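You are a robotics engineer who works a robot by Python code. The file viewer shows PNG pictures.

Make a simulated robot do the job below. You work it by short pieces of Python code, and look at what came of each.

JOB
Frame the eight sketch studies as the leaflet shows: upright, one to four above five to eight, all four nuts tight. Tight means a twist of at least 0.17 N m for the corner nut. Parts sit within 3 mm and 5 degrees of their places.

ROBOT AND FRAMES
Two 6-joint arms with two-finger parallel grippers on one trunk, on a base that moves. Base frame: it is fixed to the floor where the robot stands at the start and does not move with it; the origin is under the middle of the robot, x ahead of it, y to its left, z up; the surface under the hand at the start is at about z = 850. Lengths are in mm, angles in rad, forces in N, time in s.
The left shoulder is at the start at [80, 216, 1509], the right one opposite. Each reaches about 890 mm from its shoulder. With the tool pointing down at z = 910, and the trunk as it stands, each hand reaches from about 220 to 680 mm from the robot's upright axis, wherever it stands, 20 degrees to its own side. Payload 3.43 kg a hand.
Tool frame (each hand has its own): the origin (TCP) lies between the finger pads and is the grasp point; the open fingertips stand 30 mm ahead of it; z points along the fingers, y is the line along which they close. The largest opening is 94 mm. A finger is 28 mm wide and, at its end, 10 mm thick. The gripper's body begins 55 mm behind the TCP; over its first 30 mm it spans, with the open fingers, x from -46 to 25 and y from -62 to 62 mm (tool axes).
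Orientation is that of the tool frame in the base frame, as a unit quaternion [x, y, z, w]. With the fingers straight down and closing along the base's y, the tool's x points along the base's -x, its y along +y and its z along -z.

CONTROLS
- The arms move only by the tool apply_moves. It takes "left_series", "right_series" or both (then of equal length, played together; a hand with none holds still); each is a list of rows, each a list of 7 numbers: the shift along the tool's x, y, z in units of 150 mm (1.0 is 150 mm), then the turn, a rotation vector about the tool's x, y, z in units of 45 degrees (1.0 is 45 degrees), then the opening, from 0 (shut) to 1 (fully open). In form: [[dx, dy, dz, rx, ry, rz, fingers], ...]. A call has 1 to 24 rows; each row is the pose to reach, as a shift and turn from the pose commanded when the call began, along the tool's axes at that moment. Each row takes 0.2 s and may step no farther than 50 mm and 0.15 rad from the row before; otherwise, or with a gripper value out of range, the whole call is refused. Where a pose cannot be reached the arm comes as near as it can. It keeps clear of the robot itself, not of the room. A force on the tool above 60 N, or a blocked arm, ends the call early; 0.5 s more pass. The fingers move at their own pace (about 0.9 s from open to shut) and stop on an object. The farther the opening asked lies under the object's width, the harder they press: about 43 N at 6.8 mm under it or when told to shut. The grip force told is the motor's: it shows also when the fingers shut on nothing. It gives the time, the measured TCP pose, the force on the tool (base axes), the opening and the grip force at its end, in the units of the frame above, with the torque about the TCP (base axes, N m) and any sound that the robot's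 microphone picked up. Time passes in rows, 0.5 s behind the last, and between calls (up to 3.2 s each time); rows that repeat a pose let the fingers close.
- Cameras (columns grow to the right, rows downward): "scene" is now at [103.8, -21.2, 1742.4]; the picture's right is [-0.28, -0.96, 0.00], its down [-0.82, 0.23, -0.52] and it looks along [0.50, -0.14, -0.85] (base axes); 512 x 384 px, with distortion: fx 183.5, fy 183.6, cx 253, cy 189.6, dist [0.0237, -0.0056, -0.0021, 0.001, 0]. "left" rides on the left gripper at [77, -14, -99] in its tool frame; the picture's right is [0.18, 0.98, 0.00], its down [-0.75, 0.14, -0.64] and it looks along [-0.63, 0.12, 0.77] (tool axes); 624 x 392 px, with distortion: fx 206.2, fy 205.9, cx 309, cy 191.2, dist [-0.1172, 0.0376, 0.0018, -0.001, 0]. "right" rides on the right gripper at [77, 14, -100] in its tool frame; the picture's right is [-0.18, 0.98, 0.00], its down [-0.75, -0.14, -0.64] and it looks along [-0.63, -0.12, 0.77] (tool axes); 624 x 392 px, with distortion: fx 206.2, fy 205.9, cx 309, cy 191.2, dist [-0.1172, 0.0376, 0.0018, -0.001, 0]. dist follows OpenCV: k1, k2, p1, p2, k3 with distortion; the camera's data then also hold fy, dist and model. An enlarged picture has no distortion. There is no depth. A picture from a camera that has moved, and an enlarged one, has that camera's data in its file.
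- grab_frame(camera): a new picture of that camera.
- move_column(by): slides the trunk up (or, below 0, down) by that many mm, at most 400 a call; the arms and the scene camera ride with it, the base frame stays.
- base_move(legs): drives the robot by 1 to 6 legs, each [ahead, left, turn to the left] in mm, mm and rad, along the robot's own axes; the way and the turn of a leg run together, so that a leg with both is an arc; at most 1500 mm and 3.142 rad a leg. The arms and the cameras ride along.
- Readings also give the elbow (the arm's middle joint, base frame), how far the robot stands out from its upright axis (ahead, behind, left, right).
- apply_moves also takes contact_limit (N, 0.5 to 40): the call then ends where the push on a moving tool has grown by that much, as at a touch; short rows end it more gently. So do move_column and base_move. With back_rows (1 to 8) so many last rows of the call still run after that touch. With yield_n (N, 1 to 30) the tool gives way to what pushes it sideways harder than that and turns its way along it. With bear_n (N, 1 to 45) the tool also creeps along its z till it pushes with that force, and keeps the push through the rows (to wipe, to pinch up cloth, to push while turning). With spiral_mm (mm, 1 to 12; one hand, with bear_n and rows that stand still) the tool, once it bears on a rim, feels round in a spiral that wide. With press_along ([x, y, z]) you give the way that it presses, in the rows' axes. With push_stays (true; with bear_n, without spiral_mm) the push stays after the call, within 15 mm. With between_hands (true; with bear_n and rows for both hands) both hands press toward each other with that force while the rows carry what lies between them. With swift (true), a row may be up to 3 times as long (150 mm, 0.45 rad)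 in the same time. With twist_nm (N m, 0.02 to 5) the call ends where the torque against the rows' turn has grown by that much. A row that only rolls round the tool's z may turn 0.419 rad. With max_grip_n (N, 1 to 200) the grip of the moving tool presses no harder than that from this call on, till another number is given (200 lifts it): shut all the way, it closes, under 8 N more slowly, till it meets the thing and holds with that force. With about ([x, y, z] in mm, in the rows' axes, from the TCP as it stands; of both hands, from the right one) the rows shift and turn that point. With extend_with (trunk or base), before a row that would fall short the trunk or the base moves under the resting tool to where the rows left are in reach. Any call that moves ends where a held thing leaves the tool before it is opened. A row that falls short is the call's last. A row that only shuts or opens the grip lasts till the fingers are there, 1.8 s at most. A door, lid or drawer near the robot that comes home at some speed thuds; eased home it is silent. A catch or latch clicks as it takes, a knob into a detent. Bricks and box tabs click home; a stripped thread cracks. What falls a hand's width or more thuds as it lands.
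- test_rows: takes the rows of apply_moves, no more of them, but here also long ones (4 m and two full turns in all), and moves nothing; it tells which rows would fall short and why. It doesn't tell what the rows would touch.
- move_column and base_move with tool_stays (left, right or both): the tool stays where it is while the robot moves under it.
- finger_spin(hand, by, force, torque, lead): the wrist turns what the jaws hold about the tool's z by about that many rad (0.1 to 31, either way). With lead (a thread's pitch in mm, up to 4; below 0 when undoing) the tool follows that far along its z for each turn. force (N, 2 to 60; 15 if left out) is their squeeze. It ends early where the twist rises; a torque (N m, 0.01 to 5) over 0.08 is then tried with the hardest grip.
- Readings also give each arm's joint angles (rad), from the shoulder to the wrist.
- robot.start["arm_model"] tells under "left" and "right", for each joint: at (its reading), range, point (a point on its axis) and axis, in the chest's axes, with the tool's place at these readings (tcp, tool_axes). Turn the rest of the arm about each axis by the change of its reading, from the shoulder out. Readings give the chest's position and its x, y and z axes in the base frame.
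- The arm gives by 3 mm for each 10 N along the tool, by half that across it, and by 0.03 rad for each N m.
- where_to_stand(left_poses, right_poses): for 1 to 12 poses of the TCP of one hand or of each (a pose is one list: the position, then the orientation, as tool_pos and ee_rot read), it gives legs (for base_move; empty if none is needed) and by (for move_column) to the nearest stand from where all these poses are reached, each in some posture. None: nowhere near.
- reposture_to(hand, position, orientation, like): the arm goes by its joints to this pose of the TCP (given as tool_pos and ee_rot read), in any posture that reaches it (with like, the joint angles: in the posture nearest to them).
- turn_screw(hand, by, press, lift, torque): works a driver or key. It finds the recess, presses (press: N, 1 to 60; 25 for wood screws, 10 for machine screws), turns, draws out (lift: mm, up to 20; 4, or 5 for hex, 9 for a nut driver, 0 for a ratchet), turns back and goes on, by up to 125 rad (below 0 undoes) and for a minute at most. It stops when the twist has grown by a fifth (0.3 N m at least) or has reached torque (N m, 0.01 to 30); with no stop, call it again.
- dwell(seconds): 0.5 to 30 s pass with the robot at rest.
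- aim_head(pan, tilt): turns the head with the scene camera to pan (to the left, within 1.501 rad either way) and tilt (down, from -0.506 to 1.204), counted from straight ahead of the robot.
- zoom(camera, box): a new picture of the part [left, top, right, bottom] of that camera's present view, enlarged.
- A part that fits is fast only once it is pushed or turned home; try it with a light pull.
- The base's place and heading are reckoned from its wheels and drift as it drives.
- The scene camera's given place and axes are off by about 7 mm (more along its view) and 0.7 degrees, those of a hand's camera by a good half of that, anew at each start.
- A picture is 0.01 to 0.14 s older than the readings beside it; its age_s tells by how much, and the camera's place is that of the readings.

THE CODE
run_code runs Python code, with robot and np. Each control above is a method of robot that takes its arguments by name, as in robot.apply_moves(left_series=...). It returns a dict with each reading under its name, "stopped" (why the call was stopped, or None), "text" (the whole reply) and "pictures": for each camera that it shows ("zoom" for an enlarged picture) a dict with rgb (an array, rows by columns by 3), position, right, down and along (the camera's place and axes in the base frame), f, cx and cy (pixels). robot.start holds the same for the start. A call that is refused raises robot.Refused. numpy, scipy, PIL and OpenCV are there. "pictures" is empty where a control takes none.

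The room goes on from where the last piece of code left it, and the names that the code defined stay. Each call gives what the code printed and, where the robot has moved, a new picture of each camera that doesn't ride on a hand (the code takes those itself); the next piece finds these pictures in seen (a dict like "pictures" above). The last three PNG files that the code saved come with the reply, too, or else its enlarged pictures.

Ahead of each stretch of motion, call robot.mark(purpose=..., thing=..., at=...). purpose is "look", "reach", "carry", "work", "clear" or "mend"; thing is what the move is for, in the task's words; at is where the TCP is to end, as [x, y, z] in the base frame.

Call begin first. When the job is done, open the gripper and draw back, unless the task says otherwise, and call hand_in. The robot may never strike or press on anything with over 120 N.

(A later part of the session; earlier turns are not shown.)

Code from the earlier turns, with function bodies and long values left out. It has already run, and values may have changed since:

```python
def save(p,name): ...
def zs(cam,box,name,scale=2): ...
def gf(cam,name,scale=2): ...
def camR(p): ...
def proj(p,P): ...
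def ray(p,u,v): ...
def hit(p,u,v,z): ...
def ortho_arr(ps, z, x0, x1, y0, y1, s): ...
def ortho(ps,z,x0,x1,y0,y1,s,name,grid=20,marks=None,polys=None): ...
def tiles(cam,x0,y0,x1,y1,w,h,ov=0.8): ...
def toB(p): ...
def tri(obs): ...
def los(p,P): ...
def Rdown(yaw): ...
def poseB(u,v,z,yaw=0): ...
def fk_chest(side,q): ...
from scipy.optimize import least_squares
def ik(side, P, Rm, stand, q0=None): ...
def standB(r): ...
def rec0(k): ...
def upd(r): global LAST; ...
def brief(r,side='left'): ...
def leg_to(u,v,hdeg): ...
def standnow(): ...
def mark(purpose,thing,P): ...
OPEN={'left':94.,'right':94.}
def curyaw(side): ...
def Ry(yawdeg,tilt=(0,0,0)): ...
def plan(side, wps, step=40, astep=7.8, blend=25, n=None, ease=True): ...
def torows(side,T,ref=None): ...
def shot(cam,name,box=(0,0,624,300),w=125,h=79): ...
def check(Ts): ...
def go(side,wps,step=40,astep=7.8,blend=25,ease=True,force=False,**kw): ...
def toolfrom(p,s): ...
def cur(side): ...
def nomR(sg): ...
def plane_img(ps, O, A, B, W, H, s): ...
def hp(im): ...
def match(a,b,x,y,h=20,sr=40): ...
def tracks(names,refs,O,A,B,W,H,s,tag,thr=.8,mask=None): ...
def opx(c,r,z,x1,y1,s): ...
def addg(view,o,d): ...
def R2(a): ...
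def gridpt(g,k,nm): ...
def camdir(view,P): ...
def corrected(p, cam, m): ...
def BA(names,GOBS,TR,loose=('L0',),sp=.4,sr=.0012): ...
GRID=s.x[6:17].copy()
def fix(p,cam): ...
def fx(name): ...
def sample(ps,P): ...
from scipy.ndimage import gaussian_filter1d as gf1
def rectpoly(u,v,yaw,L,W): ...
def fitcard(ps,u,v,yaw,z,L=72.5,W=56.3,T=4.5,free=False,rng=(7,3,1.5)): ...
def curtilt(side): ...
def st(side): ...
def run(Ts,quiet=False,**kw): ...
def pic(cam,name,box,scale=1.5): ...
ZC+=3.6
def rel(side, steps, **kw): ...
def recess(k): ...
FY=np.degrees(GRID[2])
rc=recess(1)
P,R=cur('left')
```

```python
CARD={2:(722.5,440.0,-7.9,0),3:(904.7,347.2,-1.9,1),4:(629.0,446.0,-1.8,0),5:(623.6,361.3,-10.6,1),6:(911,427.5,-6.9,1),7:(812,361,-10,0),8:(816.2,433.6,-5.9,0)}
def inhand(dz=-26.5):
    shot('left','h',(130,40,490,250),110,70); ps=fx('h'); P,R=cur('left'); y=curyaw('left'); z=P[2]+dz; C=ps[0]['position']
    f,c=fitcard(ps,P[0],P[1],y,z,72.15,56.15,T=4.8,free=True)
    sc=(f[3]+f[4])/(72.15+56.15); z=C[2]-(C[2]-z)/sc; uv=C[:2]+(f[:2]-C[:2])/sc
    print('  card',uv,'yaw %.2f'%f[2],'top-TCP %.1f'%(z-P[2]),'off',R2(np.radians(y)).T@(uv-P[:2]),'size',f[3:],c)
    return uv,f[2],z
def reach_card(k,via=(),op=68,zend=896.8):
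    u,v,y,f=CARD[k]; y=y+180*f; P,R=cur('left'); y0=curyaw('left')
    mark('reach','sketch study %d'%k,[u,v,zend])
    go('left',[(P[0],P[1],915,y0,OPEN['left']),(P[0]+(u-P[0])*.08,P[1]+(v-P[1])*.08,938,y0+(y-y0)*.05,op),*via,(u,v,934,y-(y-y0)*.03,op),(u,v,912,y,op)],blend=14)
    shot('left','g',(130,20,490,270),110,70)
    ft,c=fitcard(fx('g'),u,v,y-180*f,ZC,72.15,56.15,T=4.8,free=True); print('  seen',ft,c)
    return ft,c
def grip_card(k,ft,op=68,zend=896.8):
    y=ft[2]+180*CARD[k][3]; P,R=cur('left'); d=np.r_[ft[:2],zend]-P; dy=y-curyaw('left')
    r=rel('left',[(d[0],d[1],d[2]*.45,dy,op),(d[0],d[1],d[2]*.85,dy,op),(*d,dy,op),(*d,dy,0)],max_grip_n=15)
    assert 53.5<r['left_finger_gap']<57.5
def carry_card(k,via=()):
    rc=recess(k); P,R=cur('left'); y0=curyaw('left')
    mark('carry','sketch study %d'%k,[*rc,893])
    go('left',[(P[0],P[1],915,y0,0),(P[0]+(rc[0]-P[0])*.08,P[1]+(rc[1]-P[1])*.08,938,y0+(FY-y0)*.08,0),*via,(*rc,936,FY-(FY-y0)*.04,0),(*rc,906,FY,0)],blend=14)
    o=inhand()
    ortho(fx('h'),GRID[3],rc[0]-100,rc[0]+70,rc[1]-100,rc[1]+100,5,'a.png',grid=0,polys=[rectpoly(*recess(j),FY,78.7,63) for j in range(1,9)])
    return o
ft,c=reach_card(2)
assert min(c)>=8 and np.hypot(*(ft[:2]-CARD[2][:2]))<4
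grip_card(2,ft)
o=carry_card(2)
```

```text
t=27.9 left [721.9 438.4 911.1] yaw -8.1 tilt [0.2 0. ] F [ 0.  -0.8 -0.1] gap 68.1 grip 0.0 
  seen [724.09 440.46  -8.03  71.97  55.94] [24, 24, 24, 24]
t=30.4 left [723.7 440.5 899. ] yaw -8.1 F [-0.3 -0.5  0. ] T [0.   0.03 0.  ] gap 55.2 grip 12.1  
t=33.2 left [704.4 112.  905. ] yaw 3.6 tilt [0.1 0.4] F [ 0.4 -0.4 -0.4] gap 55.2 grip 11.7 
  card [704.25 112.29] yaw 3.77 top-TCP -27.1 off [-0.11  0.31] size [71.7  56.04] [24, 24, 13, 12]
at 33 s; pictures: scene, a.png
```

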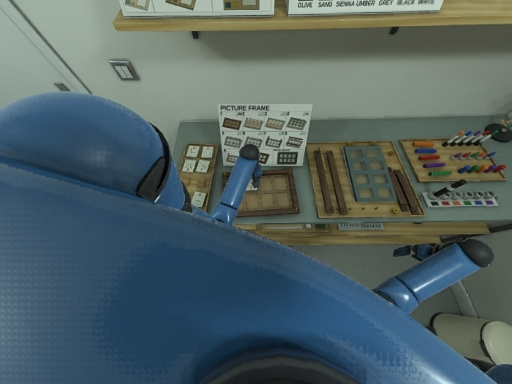

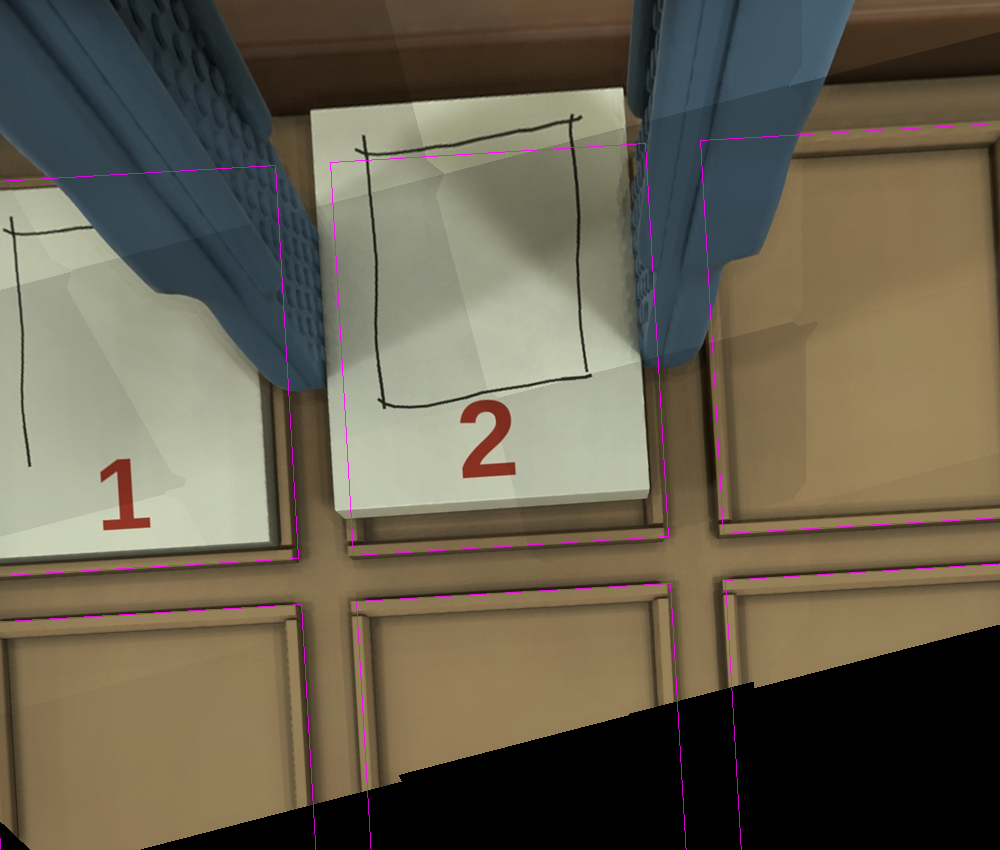

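```python
def fitrims(ps,near,rad=110):
    x=np.zeros(3); near=np.array(near[:2])
    for rr in (2.2,1.0):
        t=np.arange(-rr,rr+.01,.1); pts=[]
        for k in range(1,9):
            for ax,sg in ((0,1),(0,-1),(1,1),(1,-1)):
                Rm=R2(GRID[2]); n=Rm[:,ax]*sg; e=Rm[:,1-ax]; h=(78.74,63.02)[ax]/2; l=(78.74,63.02)[1-ax]/2
                B0=recess(k)+n*h+np.linspace(-l+4,l-4,14)[:,None]*e
                B=near+(B0-near)@R2(x[2]).T+x[:2]
                P=np.concatenate([B[:,None]+t[None,:,None]*n,np.full((14,len(t),1),GRID[3])],-1)
                I=sample(ps,P); g=gf1(np.log(I[...,0]+15),2,axis=1,order=1)
                for i in range(14):
                    if np.linalg.norm(B[i]-near)>rad or I[i].min()<3: continue
                    if (I[i,:,2]>.75*I[i,:,0]).any(): continue
                    j=np.argmin(g[i])
                    if g[i,j]<-.015 and 1<j<len(t)-2: pts.append((*n,*B0[i],*P[i,j,:2]))
        pts=np.array(pts)
        f=lambda y:((pts[:,4:6]-(near+(pts[:,2:4]-near)@R2(y[2]).T+y[:2]))*pts[:,:2]).sum(1)
        so=least_squares(f,x,loss='cauchy',f_scale=.25); x=so.x
    ok=np.abs(so.fun)<.35; print('  rims',x[:2],'%.2f deg'%np.degrees(x[2]),int((ok&(abs(pts[:,0])>.7)).sum()),int((ok&(abs(pts[:,0])<.7)).sum()),len(pts))
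    return x
def set_card(k,o,op=60):
    rc=recess(k); x=fitrims(fx('h'),rc); assert np.abs(x[:2]).max()<2
    d=rc+x[:2]-o[0]; dy=FY+np.degrees(x[2])-o[1]; P,R=cur('left'); dz=892.7-P[2]; print('  shift',d,dy,dz)
    assert np.abs(d).max()<5 and abs(dy)<2
    r=rel('left',[(*d,dz+a,dy,0) for a in (8.5,4.5,2.2,1,0)],contact_limit=4)
    P,R=cur('left'); assert P[2]<895
    mark('clear','sketch study %d'%k,[*rc,935])
    r=rel('left',[(0,0,0,0,op)])
    shot('left','h',(130,40,490,250),110,70); x=fitrims(fx('h'),rc)
    f,c=fitcard(fx('h'),*rc,FY,865,72.15,56.15,T=2,free=True); print('  seated off',f[:2]-rc-x[:2],'yaw %.2f'%(f[2]-FY),f[3:],c)
    ortho(fx('h'),GRID[3],rc[0]-60,rc[0]+60,rc[1]-65,rc[1]+65,6,'b.png',grid=0)
set_card(2,o)
```

```text
rims [-0.03  1.09] 0.01 deg 82 41 158
  shift [-0.97 -0.84] -0.4318670061153935 -12.27165545603998
t=34.4 left [703.9 110.5 892.2] yaw 3.0 F [-0.4 -0.3  0.5] T [-0.05 -0.02  0.02] gap 55.2 grip 12.4  
t=35.0 left [703.9 110.4 892.1] yaw 3.0 F [-0.2  0.3  1.1] T [ 0.   -0.05 -0.02] gap 60.0 grip 0.1  
  rims [-0.71 -0.83] -0.01 deg 106 57 175
  seated off [0.42 0.47] yaw 0.03 [70.96 55.71] [24, 24, 24, 24]
at 35 s; pictures: scene, b.png
```

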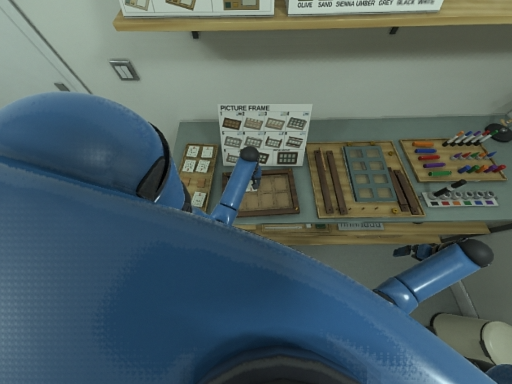

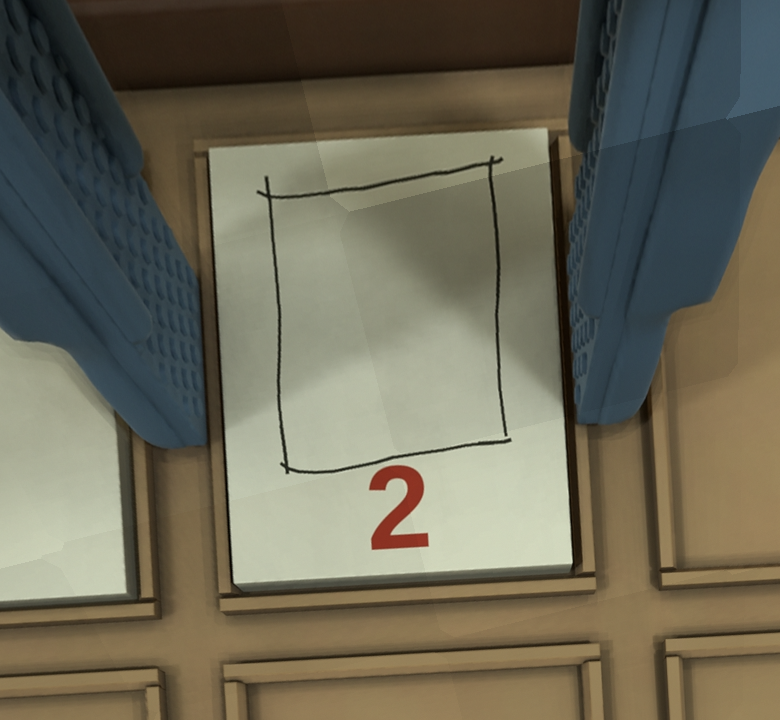

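```python
print(ik('left',[904.7,347.2,897],Ry(178.1),standnow()))
ft,c=reach_card(3,via=[(765,335,940,140,68)])
ortho(fx('g'),ZC,820,980,270,470,5,'a.png',grid=20,polys=[rectpoly(*ft)])
```

```text
(array([ 0.74,  0.57,  0.  ,  0.98, -0.  , -1.55,  2.93]), np.float64(1.6915406343020798e-10), array([ 593.19,  290.43, 1145.77]))
t=40.3 left [905.4 347.3 911.8] yaw 178.2 tilt [-0.3 -0.1] F [ 0.6  0.3 -0.3] gap 68.2 grip 0.0 
  seen [905.67 347.18  -2.11  71.6   55.65] [24, 24, 24, 24]
at 40 s; pictures: scene, a.png
```

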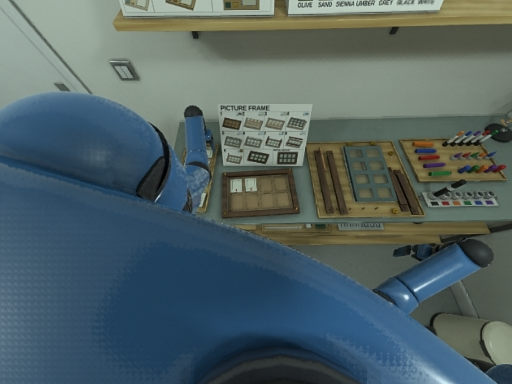

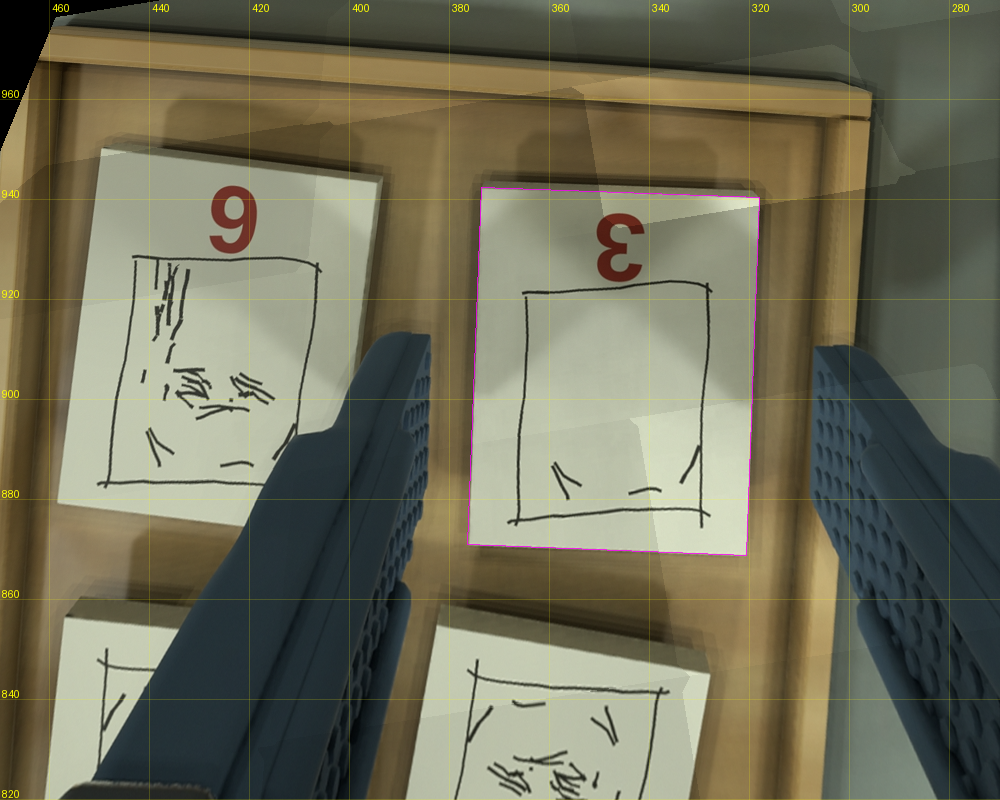

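```python
def grip_card(k,ft,op=68,bite=3.4):
    C=fx('g')[0]['position']; sc=(ft[3]+ft[4])/(72.15+56.15); z=C[2]-(C[2]-ZC)/sc; uv=C[:2]+(ft[:2]-C[:2])/sc
    assert abs(z-ZC)<2.5
    y=ft[2]+180*CARD[k][3]; P,R=cur('left'); d=np.r_[uv,z-bite+30]-P; dy=y-curyaw('left')
    r=rel('left',[(d[0],d[1],d[2]*.45,dy,op),(d[0],d[1],d[2]*.85,dy,op),(*d,dy,op),(*d,dy,0)],max_grip_n=15)
    assert 53.5<r['left_finger_gap']<57.5
grip_card(3,ft)
o=carry_card(3,via=[(765,335,940,140,0),(705,200,940,65,0)])
```

```text
t=42.8 left [902.7 347.6 895.1] yaw 178.0 F [-0.6 -0.1  0.1] T [ 0.03 -0.06  0.01] gap 55.3 grip 12.8  
t=48.0 left [709.3  37.2 905.4] yaw 3.0 tilt [ 0.2 -0.1] F [-0.1 -0.3 -0.9] gap 55.3 grip 12.5 
  card [708.76  37.41] yaw 3.49 top-TCP -26.1 off [-0.54  0.29] size [72.46 56.21] [24, 24, 13, 12]
at 48 s; pictures: scene, a.png
```

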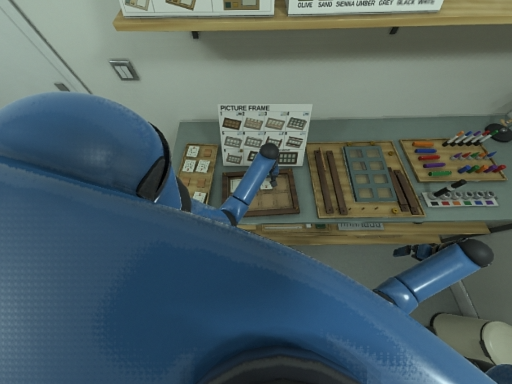

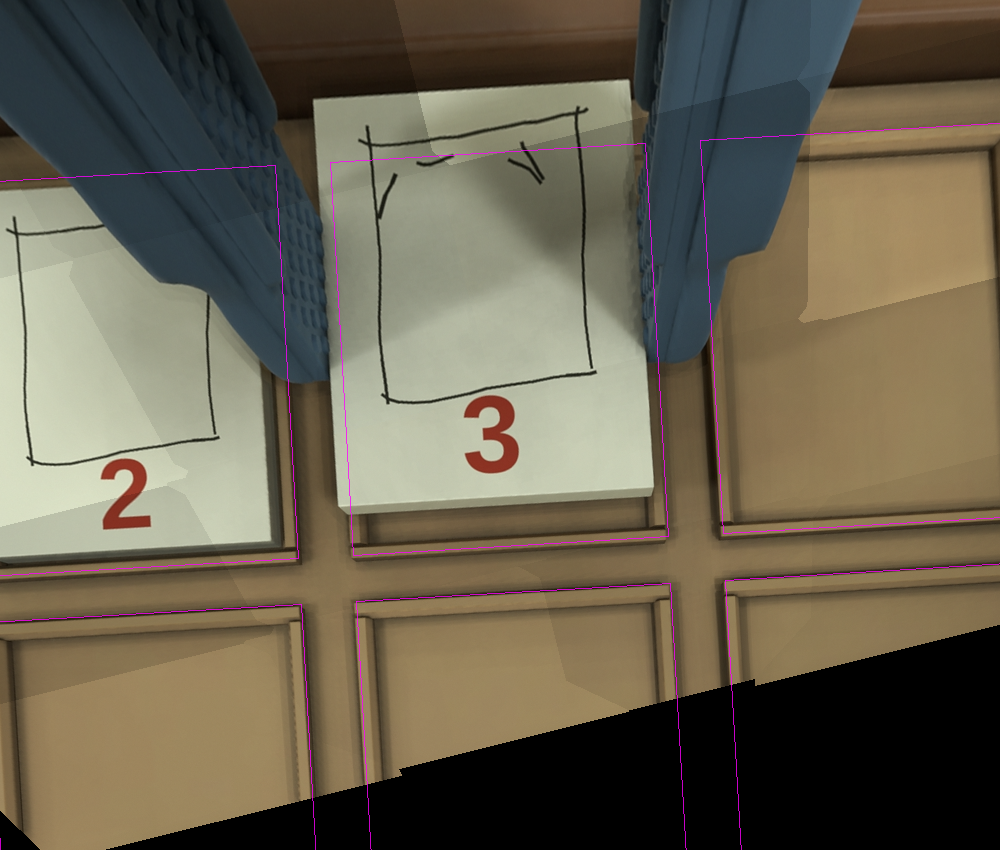

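```python
set_card(3,o)
ft,c=reach_card(4)
assert min(c)>=8 and np.hypot(*(ft[:2]-CARD[4][:2]))<4
grip_card(4,ft)
o=carry_card(4)
```

```text
rims [-0.38  0.57] 0.09 deg 95 62 157
  shift [-1.54 -0.36] -0.07770274409354139 -12.741573633361213
t=49.3 left [706.6  36.4 893.4] yaw 3.1 F [-0.4  0.5  1. ] T [-0.03  0.04  0.  ] gap 55.3 grip 12.6  
t=50.1 left [706.7  36.3 893.3] yaw 3.1 F [-0.   1.1  1.1] T [0.01 0.02 0.01] gap 60.1 grip 0.2  
  rims [-0.76 -0.5 ] 0.05 deg 82 47 161
  seated off [0.02 0.36] yaw -0.02 [71.64 56.22] [24, 24, 24, 24]
t=53.2 left [628.2 444.6 913.3] yaw -1.7 tilt [ 0.1 -0.1] F [-0.3 -0.5 -0.4] gap 68.5 grip 0.1 
  seen [630.55 446.38  -2.02  72.35  56.23] [24, 24, 24, 24]
t=55.7 left [631.1 447.8 896.5] yaw -2.1 F [0.1 0.1 1. ] T [-0.02 -0.01  0.02] gap 55.4 grip 12.6  
t=59.3 left [711.2 -37.  906.5] yaw 3.3 tilt [-0.1 -0.2] F [-0.5 -0.   0.6] gap 55.4 grip 12.9 
  card [710.34 -36.91] yaw 3.52 top-TCP -26.2 off [-0.85  0.12] size [72.44 56.15] [24, 24, 13, 12]
at 59 s; pictures: scene, b.png, a.png
```

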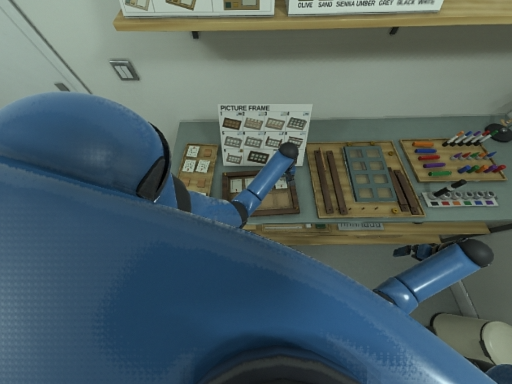

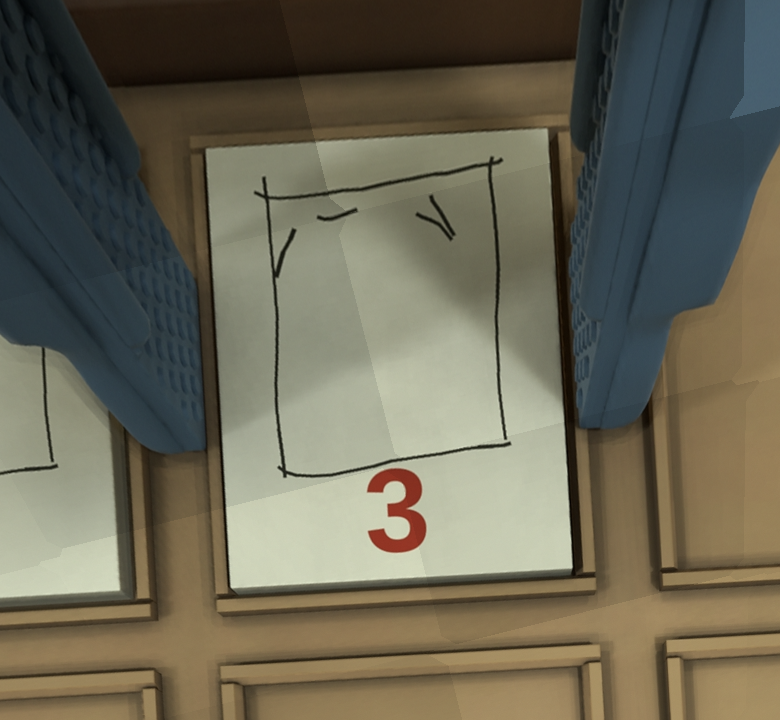

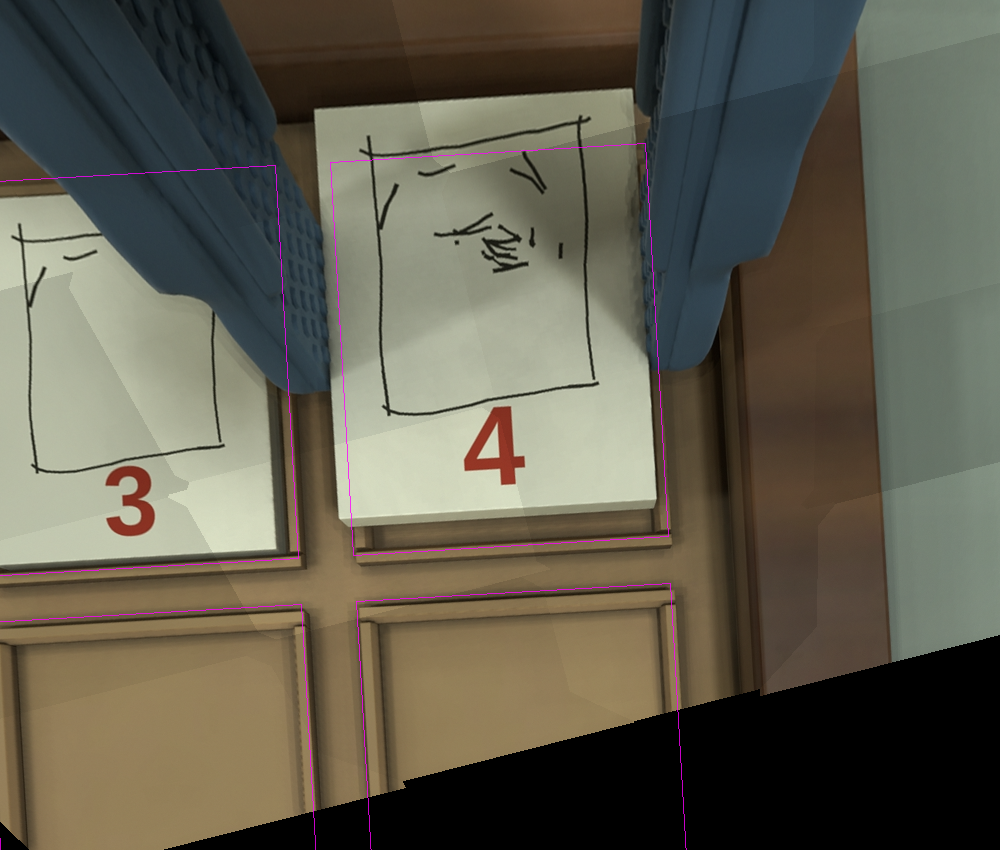

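```python
set_card(4,o)
ft,c=reach_card(5)
assert min(c)>=8 and np.hypot(*(ft[:2]-CARD[5][:2]))<4
grip_card(5,ft)
o=carry_card(5)
```

```text
rims [-1.31 -0.39] 0.08 deg 55 43 102
  shift [ 0.26 -0.87] -0.11551690569686279 -13.794526859589723
t=60.6 left [711.2 -38.5 892.2] yaw 3.2 F [-0.  -0.7 -0.3] T [ 0.06 -0.    0.  ] gap 55.4 grip 12.6  
t=61.1 left [711.2 -38.7 892.2] yaw 3.2 F [-0.9  0.1  1.6] T [0.03 0.03 0.01] gap 60.5 grip 0.1  
  rims [-0.66 -0.98] 0.00 deg 70 42 119
  seated off [-0.12 -0.07] yaw 0.08 [71.06 55.76] [24, 24, 24, 24]
t=66.2 left [626.  362.7 910.9] yaw 169.4 tilt [-0.2 -0.1] F [-0.2  0.4 -0.4] gap 68.2 grip 0.1 
  seen [624.91 363.69 -10.7   72.13  56.09] [22, 24, 24, 24]
t=68.8 left [623.7 363.  897.6] yaw 169.4 F [0.3 0.2 1.3] T [ 0.06 -0.03 -0.02] gap 55.4 grip 12.3  
Traceback (most recent call last):
  File "code38", line 6, in <module>
    o=carry_card(5)
  File "code33", line 23, in carry_card
    go('left',[(P[0],P[1],915,y0,0),(P[0]+(rc[0]-P[0])*.08,P[1]+(rc[1]-P[1])*.08,938,y0+(FY-y0)*.08,0),*via,(*rc,936,FY-(FY-y0)*.04,0),(*rc,906,FY,0)],blend=14)
    ~~^^^^^^^^^^^^^^^^^^^^^^^^^^^^^^^^^^^^^^^^^^^^^^^^^^^^^^^^^^^^^^^^^^^^^^^^^^^^^^^^^^^^^^^^^^^^^^^^^^^^^^^^^^^^^^^^^^^^^^^^^^^^^^^^^^^^^^^^^^^^^^^^^^^^^^^^^^
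  File "code17", line 9, in go
    if t!='every row is in reach' and not force: raise RuntimeError(t)
                                                 ^^^^^^^^^^^^^^^^^^^^^
RuntimeError: left hand would fall short: row 6, 7, 8, 9, 10, 11, 12, 13, 14, 15, 16, 17, 18, 19, 20, 21, 22, 23 (row 6: the arm would meet the robot's body; short by 3.0 mm and 0.052 rad; another posture of the arm reaches the last pose; with extend_with the robot looks for a place from which the rows are in reach)
at 69 s; pictures: scene, b.png
```

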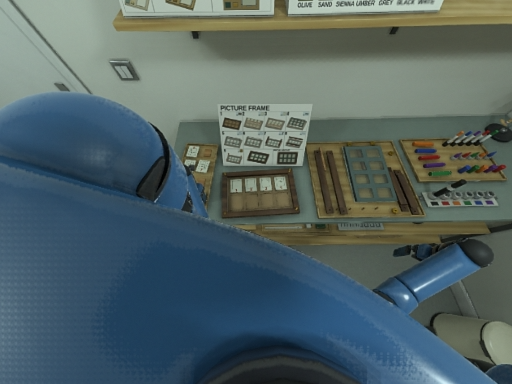

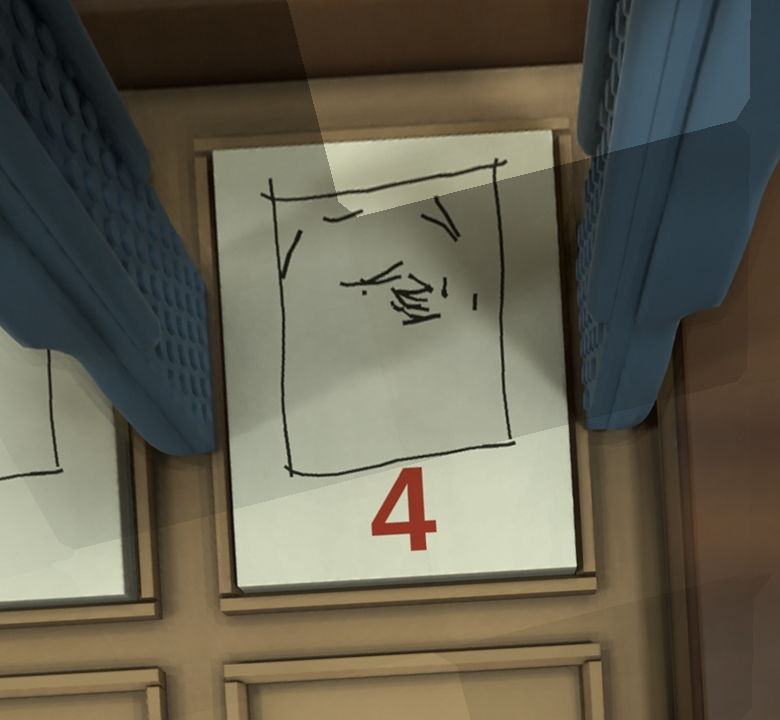

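```python
def tp(side,wps):
    return check({side:plan(side,wps,blend=14)})
rc=recess(5); print(rc,standnow())
P,R=cur('left')
for z in (893,906,920,936):
    print(z,tp('left',[(P[0],P[1],915,169,0),(660,330,938,150,0),(670,200,938,30,0),(670,190,z,FY,0),(*rc,z,FY,0)]))
for k in (6,7):
    print(k,tp('left',[(P[0],P[1],915,169,0),(660,330,938,150,0),(670,200,938,30,0),(*recess(k),936,FY,0),(*recess(k),893,FY,0)]))
print(ik('left',[*rc,893],Ry(FY),standnow()))
```

```text
[611.17 179.13] (np.float64(187.46916025473976), np.float64(108.71910574219558), np.float64(-0.5577286366888845), 1430.0)
893 every row is in reach
906 every row is in reach
920 every row is in reach
936 every row is in reach
6 every row is in reach
7 every row is in reach
(array([ 0.27, -0.29,  0.  ,  2.05, -0.  , -1.77,  0.34]), np.float64(4.481505028753246e-13), array([ 305.19,  268.31, 1072.1 ]))
at 69 s; pictures: scene
```

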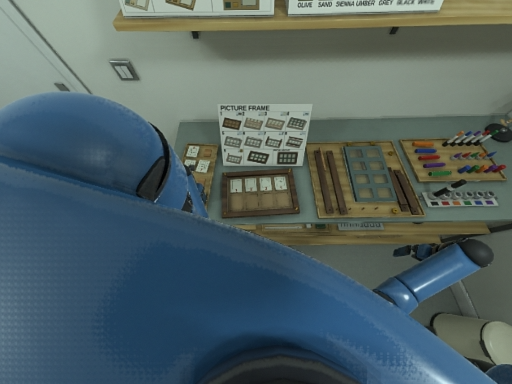

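```python
def carry_card(k,via=(),first=None):
    rc=recess(k); P,R=cur('left'); y0=curyaw('left')
    mark('carry','sketch study %d'%k,[*rc,893])
    w1=first or (P[0]+(rc[0]-P[0])*.08,P[1]+(rc[1]-P[1])*.08,938,y0+(FY-y0)*.08,0)
    go('left',[(P[0],P[1],915,y0,0),w1,*via,(*rc,934,FY-(FY-y0)*.04,0),(*rc,906,FY,0)],blend=14)
    o=inhand()
    ortho(fx('h'),GRID[3],rc[0]-70,rc[0]+90,rc[1]-100,rc[1]+100,5,'a.png',grid=0,polys=[rectpoly(*recess(j),FY,78.7,63) for j in range(1,9)])
    return o
o=carry_card(5,via=[(655,285,936,105,0),(645,225,936,50,0)],first=(636,350,936,158,0))
```

```text
t=73.8 left [609.3 179.5 907. ] yaw 2.9 tilt [ 0.  -0.1] F [-0.6 -0.1 -0.5] gap 55.4 grip 11.6 
  card [610.37 179.94] yaw 3.17 top-TCP -29.6 off [1.1  0.38] size [69.81 55.38] [24, 24, 13, 12]
at 74 s; pictures: scene, a.png
```

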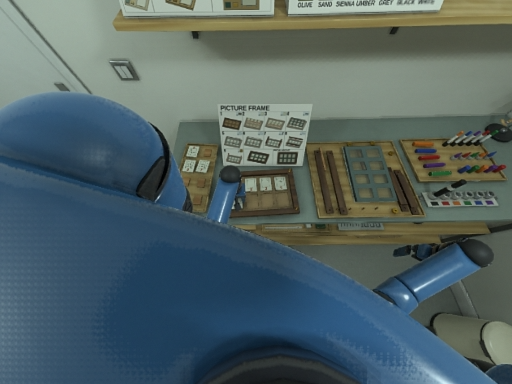

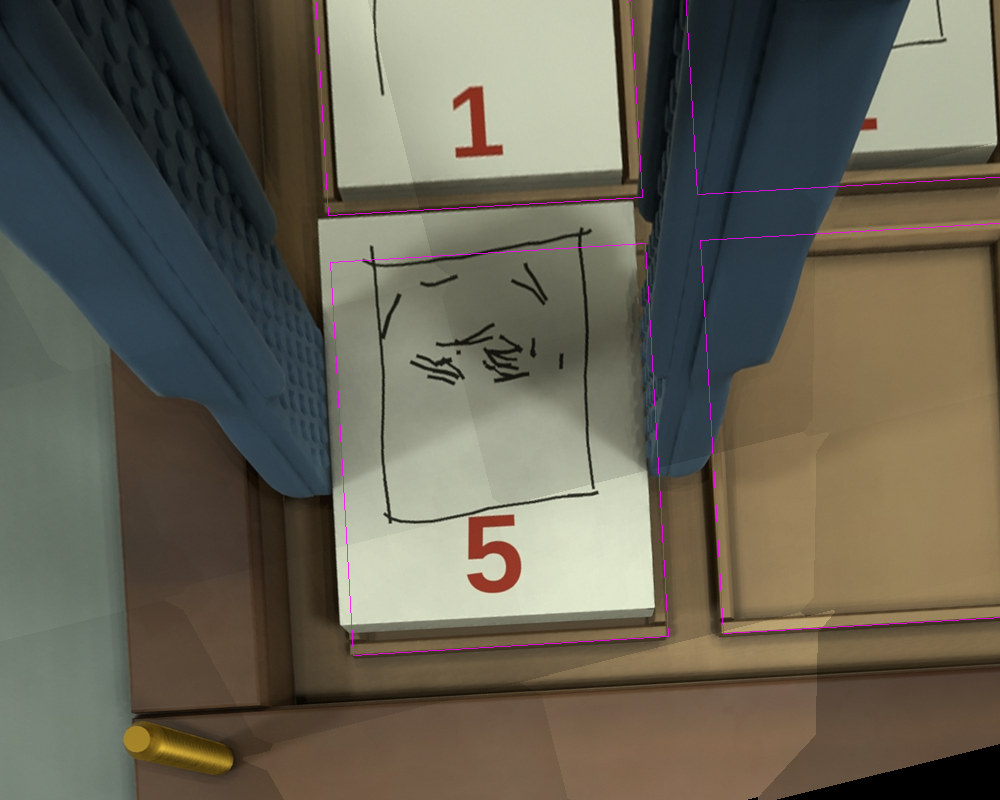

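```python
set_card(5,(np.array([609.8,179.85]),o[1],o[2]))
```

```text
rims [0.21 0.33] 0.20 deg 40 33 84
  shift [ 1.57 -0.39] 0.3506840146377832 -14.32345710520542
t=75.2 left [611.8 178.  893.2] yaw 3.4 F [-0.2 -0.2  3.6] T [ 0.05 -0.05 -0.02] gap 55.4 grip 11.4  
t=76.0 left [611.8 178.1 893. ] yaw 3.4 F [0.2 0.5 3.5] T [-0.05  0.04  0.01] gap 60.1 grip 0.0  
  rims [ 0.19 -0.64] 0.00 deg 62 36 110
  seated off [ 0.14 -0.25] yaw 0.22 [71.46 56.18] [24, 24, 24, 24]
at 76 s; pictures: scene, b.png
```

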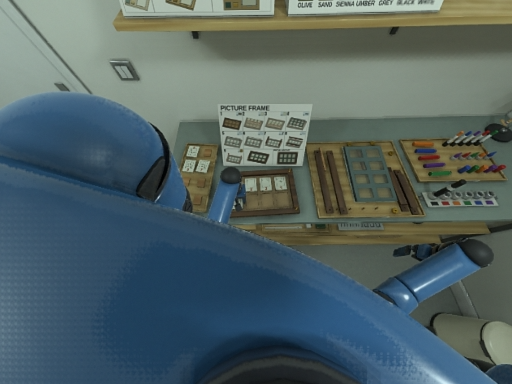

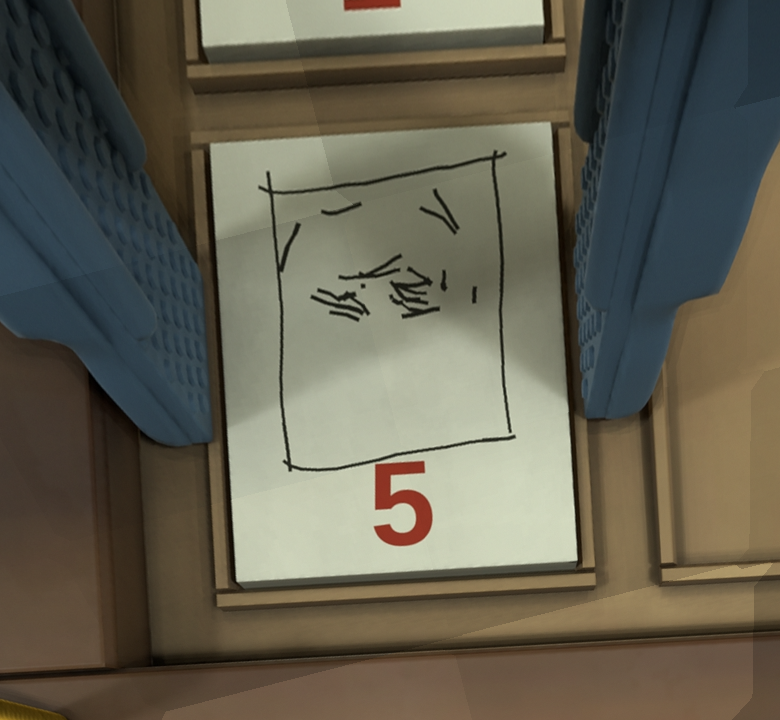

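```python
CARD[6]=(911.0,426.3,-7.0,1)
ft,c=reach_card(6,via=[(700,255,940,70,68)])
assert min(c)>=8 and np.hypot(*(ft[:2]-CARD[6][:2]))<4
grip_card(6,ft,bite=3.9)
o=carry_card(6,via=[(745,285,940,100,0)])
```

```text
t=81.3 left [911.7 427.9 910.1] yaw 173.1 tilt [-0.2  0.1] F [-0.1  0.6  0.7] gap 68.4 grip 0.1 
  seen [910.26 427.94  -7.11  72.37  56.23] [23, 24, 24, 24]
t=83.6 left [909.9 427.9 896.1] yaw 173.0 F [-0.7 -1.1  0.5] T [-0.01 -0.01  0.03] gap 55.4 grip 12.4  
t=88.9 left [613.9 105.4 906.8] yaw 2.9 tilt [0.2 0.1] F [-0.9  0.2  0. ] gap 55.4 grip 12.3 
  card [614.18 105.75] yaw 3.09 top-TCP -26.3 off [0.29 0.32] size [72.26 56.22] [24, 24, 14, 11]
at 89 s; pictures: scene, a.png
```

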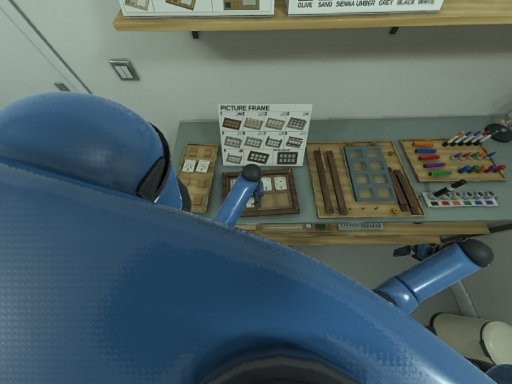

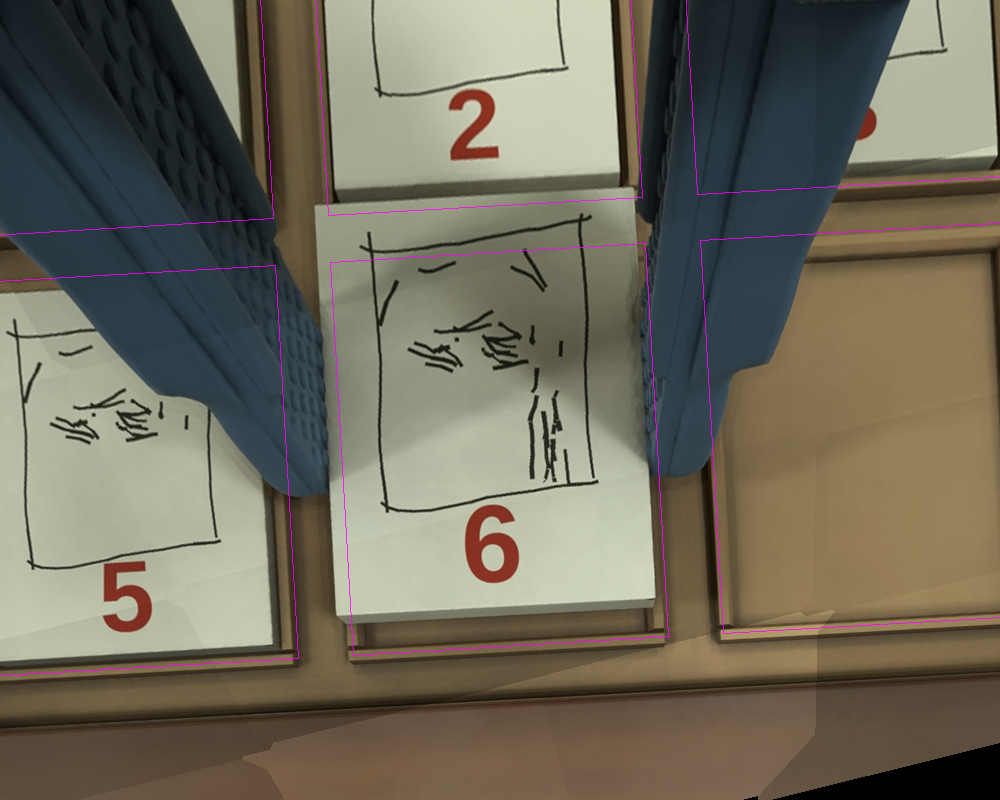

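```python
set_card(6,o)
ft,c=reach_card(7,op=62)
ortho(fx('g'),ZC,750,880,300,490,6,'a.png',grid=10,polys=[rectpoly(*ft)])
print(fitcard(fx('g'),*CARD[8][:3],ZC,72.15,56.15,T=4.8))
```

```text
rims [-1.11  0.86] -0.07 deg 42 44 129
  shift [0.17 0.36] 0.16482854549595904 -14.069732741350094
t=90.6 left [614.4 104.9 892.1] yaw 3.1 F [ 0.  -0.1  1.9] T [-0.04  0.02 -0.02] gap 55.4 grip 12.7 stopped in row 5 (left hand): the force on the tool changed by as much as was asked; the commanded pose now lies on the row's line, as far along as the tool got ["stopped in row 5 (left hand): the force on the tool changed by as much as was asked; the commanded pose now lies on the row's line, as far along as the tool got"]
t=91.3 left [614.4 105.  892.1] yaw 3.1 F [-0.3  0.6  1.6] T [-0.   -0.02  0.01] gap 60.4 grip 0.0  
  rims [-0.88 -0.32] -0.09 deg 82 58 151
  seated off [-0.18  0.33] yaw -0.05 [70.91 55.71] [24, 24, 24, 24]
t=94.0 left [810.7 363.1 914.1] yaw -9.9 tilt [-0.2  0.1] F [ 0.  -0.4  0.6] gap 62.2 grip 0.0 
  seen [814.62 363.04 -10.08  72.17  56.1 ] [24, 24, 24, 24]
(array([817.85, 435.21,  -6.13,  72.08,  56.11]), [7, 24, 24, 12])
at 94 s; pictures: scene, b.png, a.png
```

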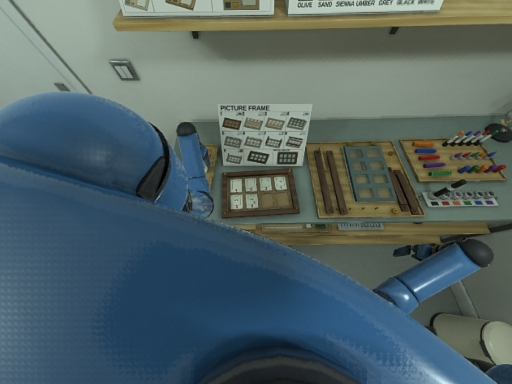

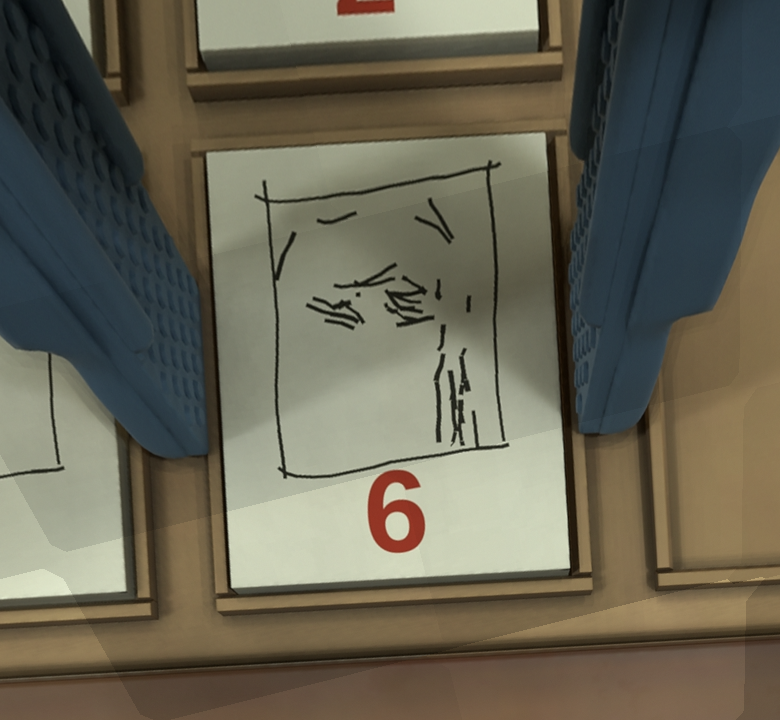

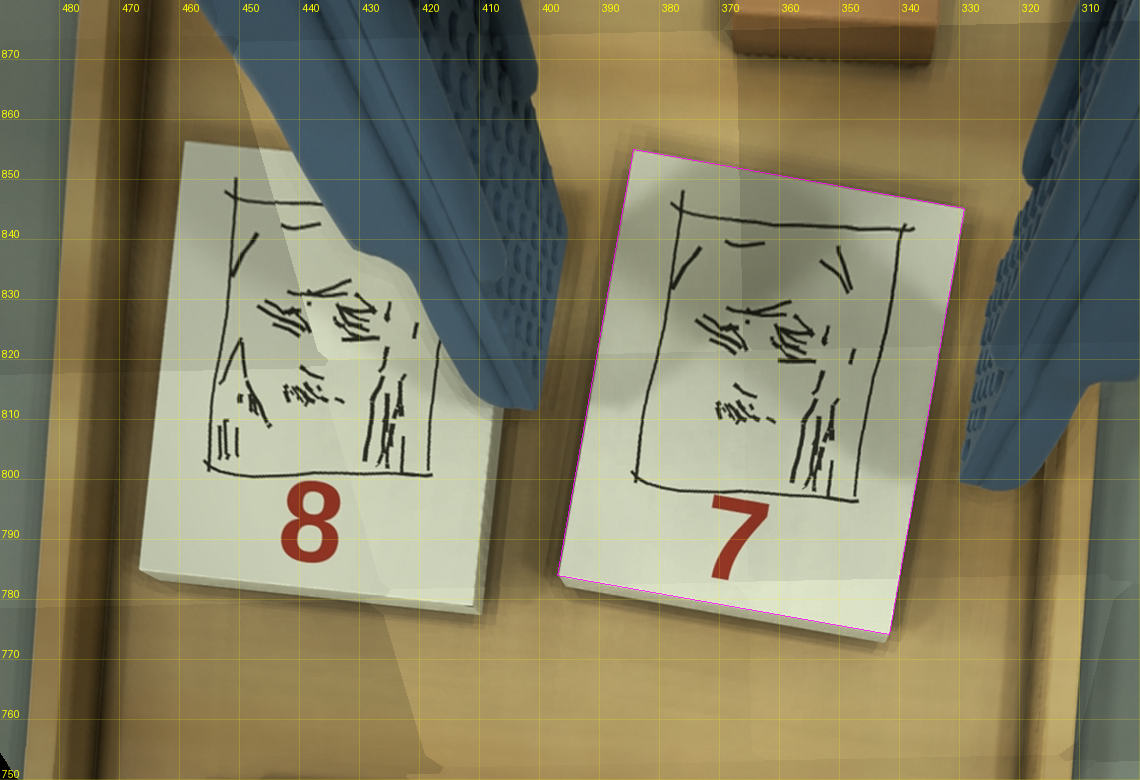

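```python
ft2=ft.copy(); ft2[1]-=.7
grip_card(7,ft2,op=62,bite=3.9)
print(fitcard([fix(p,'left') for p in shot('left','g8',(130,20,560,270),110,70)],*CARD[8][:3],ZC,72.15,56.15,T=4.8))
o=carry_card(7,via=[(725,250,940,-5,0)],first=(800,352,938,-9,0))
```

```text
t=95.9 left [815.  360.4 896.3] yaw -9.8 F [-0.4  0.8  1.2] T [ 0.01 -0.02  0.  ] gap 55.4 grip 12.8  
(array([818.18, 434.49,  -5.88,  72.5 ,  56.25]), [12, 24, 24, 12])
t=98.8 left [617.1  32.1 903.3] yaw 2.9 tilt [ 0.1 -0.2] F [-0.3  0.2 -0.3] gap 55.4 grip 12.2 
  card [618.91  32.68] yaw 3.11 top-TCP -26.9 off [1.84 0.46] size [71.33 56.61] [24, 24, 13, 11]
at 99 s; pictures: scene, a.png
```

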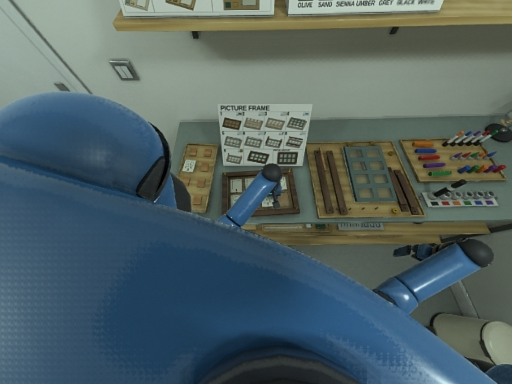

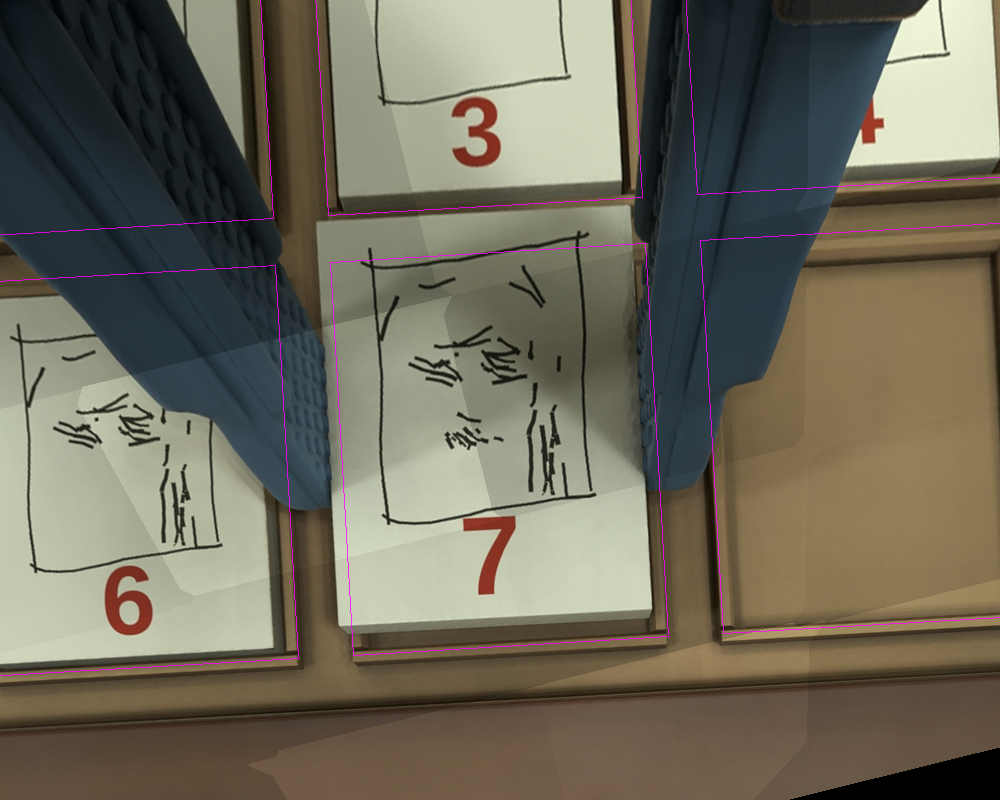

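```python
def inhand(dz=-26.5):
    shot('left','h',(130,40,490,250),110,70); ps=fx('h'); P,R=cur('left'); y=curyaw('left'); z=P[2]+dz; C=ps[0]['position']
    f,c=fitcard(ps,P[0],P[1],y,z,72.15,56.15,T=4.8,free=True)
    sc=f[4]/56.15; z=C[2]-(C[2]-z)/sc; uv=C[:2]+(f[:2]-C[:2])/sc; uv[0]+=(1-f[3]/72.15/sc)*16
    print('  card',uv,'yaw %.2f'%f[2],'top-TCP %.1f'%(z-P[2]),'off',R2(np.radians(y)).T@(uv-P[:2]),'size',f[3:],c)
    return uv,f[2],z
set_card(7,inhand())
CARD[8]=(817.5,434.8,-6,0)
ft,c=reach_card(8,via=[(725,250,940,-2,68)])
assert min(c)>=8 and np.hypot(*(ft[:2]-CARD[8][:2]))<4
grip_card(8,ft,bite=3.9)
o=carry_card(8,via=[(725,250,940,-3,0)])
```

```text
card [618.33  32.47] yaw 3.08 top-TCP -25.4 off [1.25 0.28] size [71.32 56.63] [24, 24, 13, 11]
  rims [-1.34  0.17] -0.04 deg 61 66 127
  shift [ 0.08 -0.92] 0.2003685781854161 -10.568284485517324
t=100.3 left [617.8  31.  893.6] yaw 3.5 F [ 0.1  0.1 -0.9] T [ 0.02 -0.02  0.01] gap 55.4 grip 12.3  
t=100.8 left [617.9  31.  893.4] yaw 3.5 F [ 0.  -0.1  1. ] T [ 0.03  0.05 -0.04] gap 59.9 grip 0.0  
  rims [-0.05 -0.14] 0.25 deg 45 31 140
  seated off [0.01 0.44] yaw 0.02 [71.7  56.27] [24, 24, 24, 24]
t=104.1 left [818.7 437.4 912.9] yaw -6.2 tilt [-0.   0.1] F [ 0.2 -0.1 -0.1] gap 68.2 grip 0.1 
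  seen [817.38 433.75  -6.05  72.52  56.39] [24, 24, 24, 24]
t=106.5 left [818.3 432.4 896.4] yaw -6.1 F [ 0.5 -0.2  0.1] T [ 0.   -0.01  0.01] gap 55.2 grip 12.2  
t=110.0 left [624.1 -43.2 905.2] yaw 3.3 tilt [-0.1 -0.2] F [0.  0.2 0. ] gap 55.2 grip 13.1 
  card [625.21 -42.98] yaw 3.69 top-TCP -25.7 off [1.15 0.14] size [71.32 56.52] [24, 24, 12, 11]
at 110 s; pictures: scene, b.png, a.png
```

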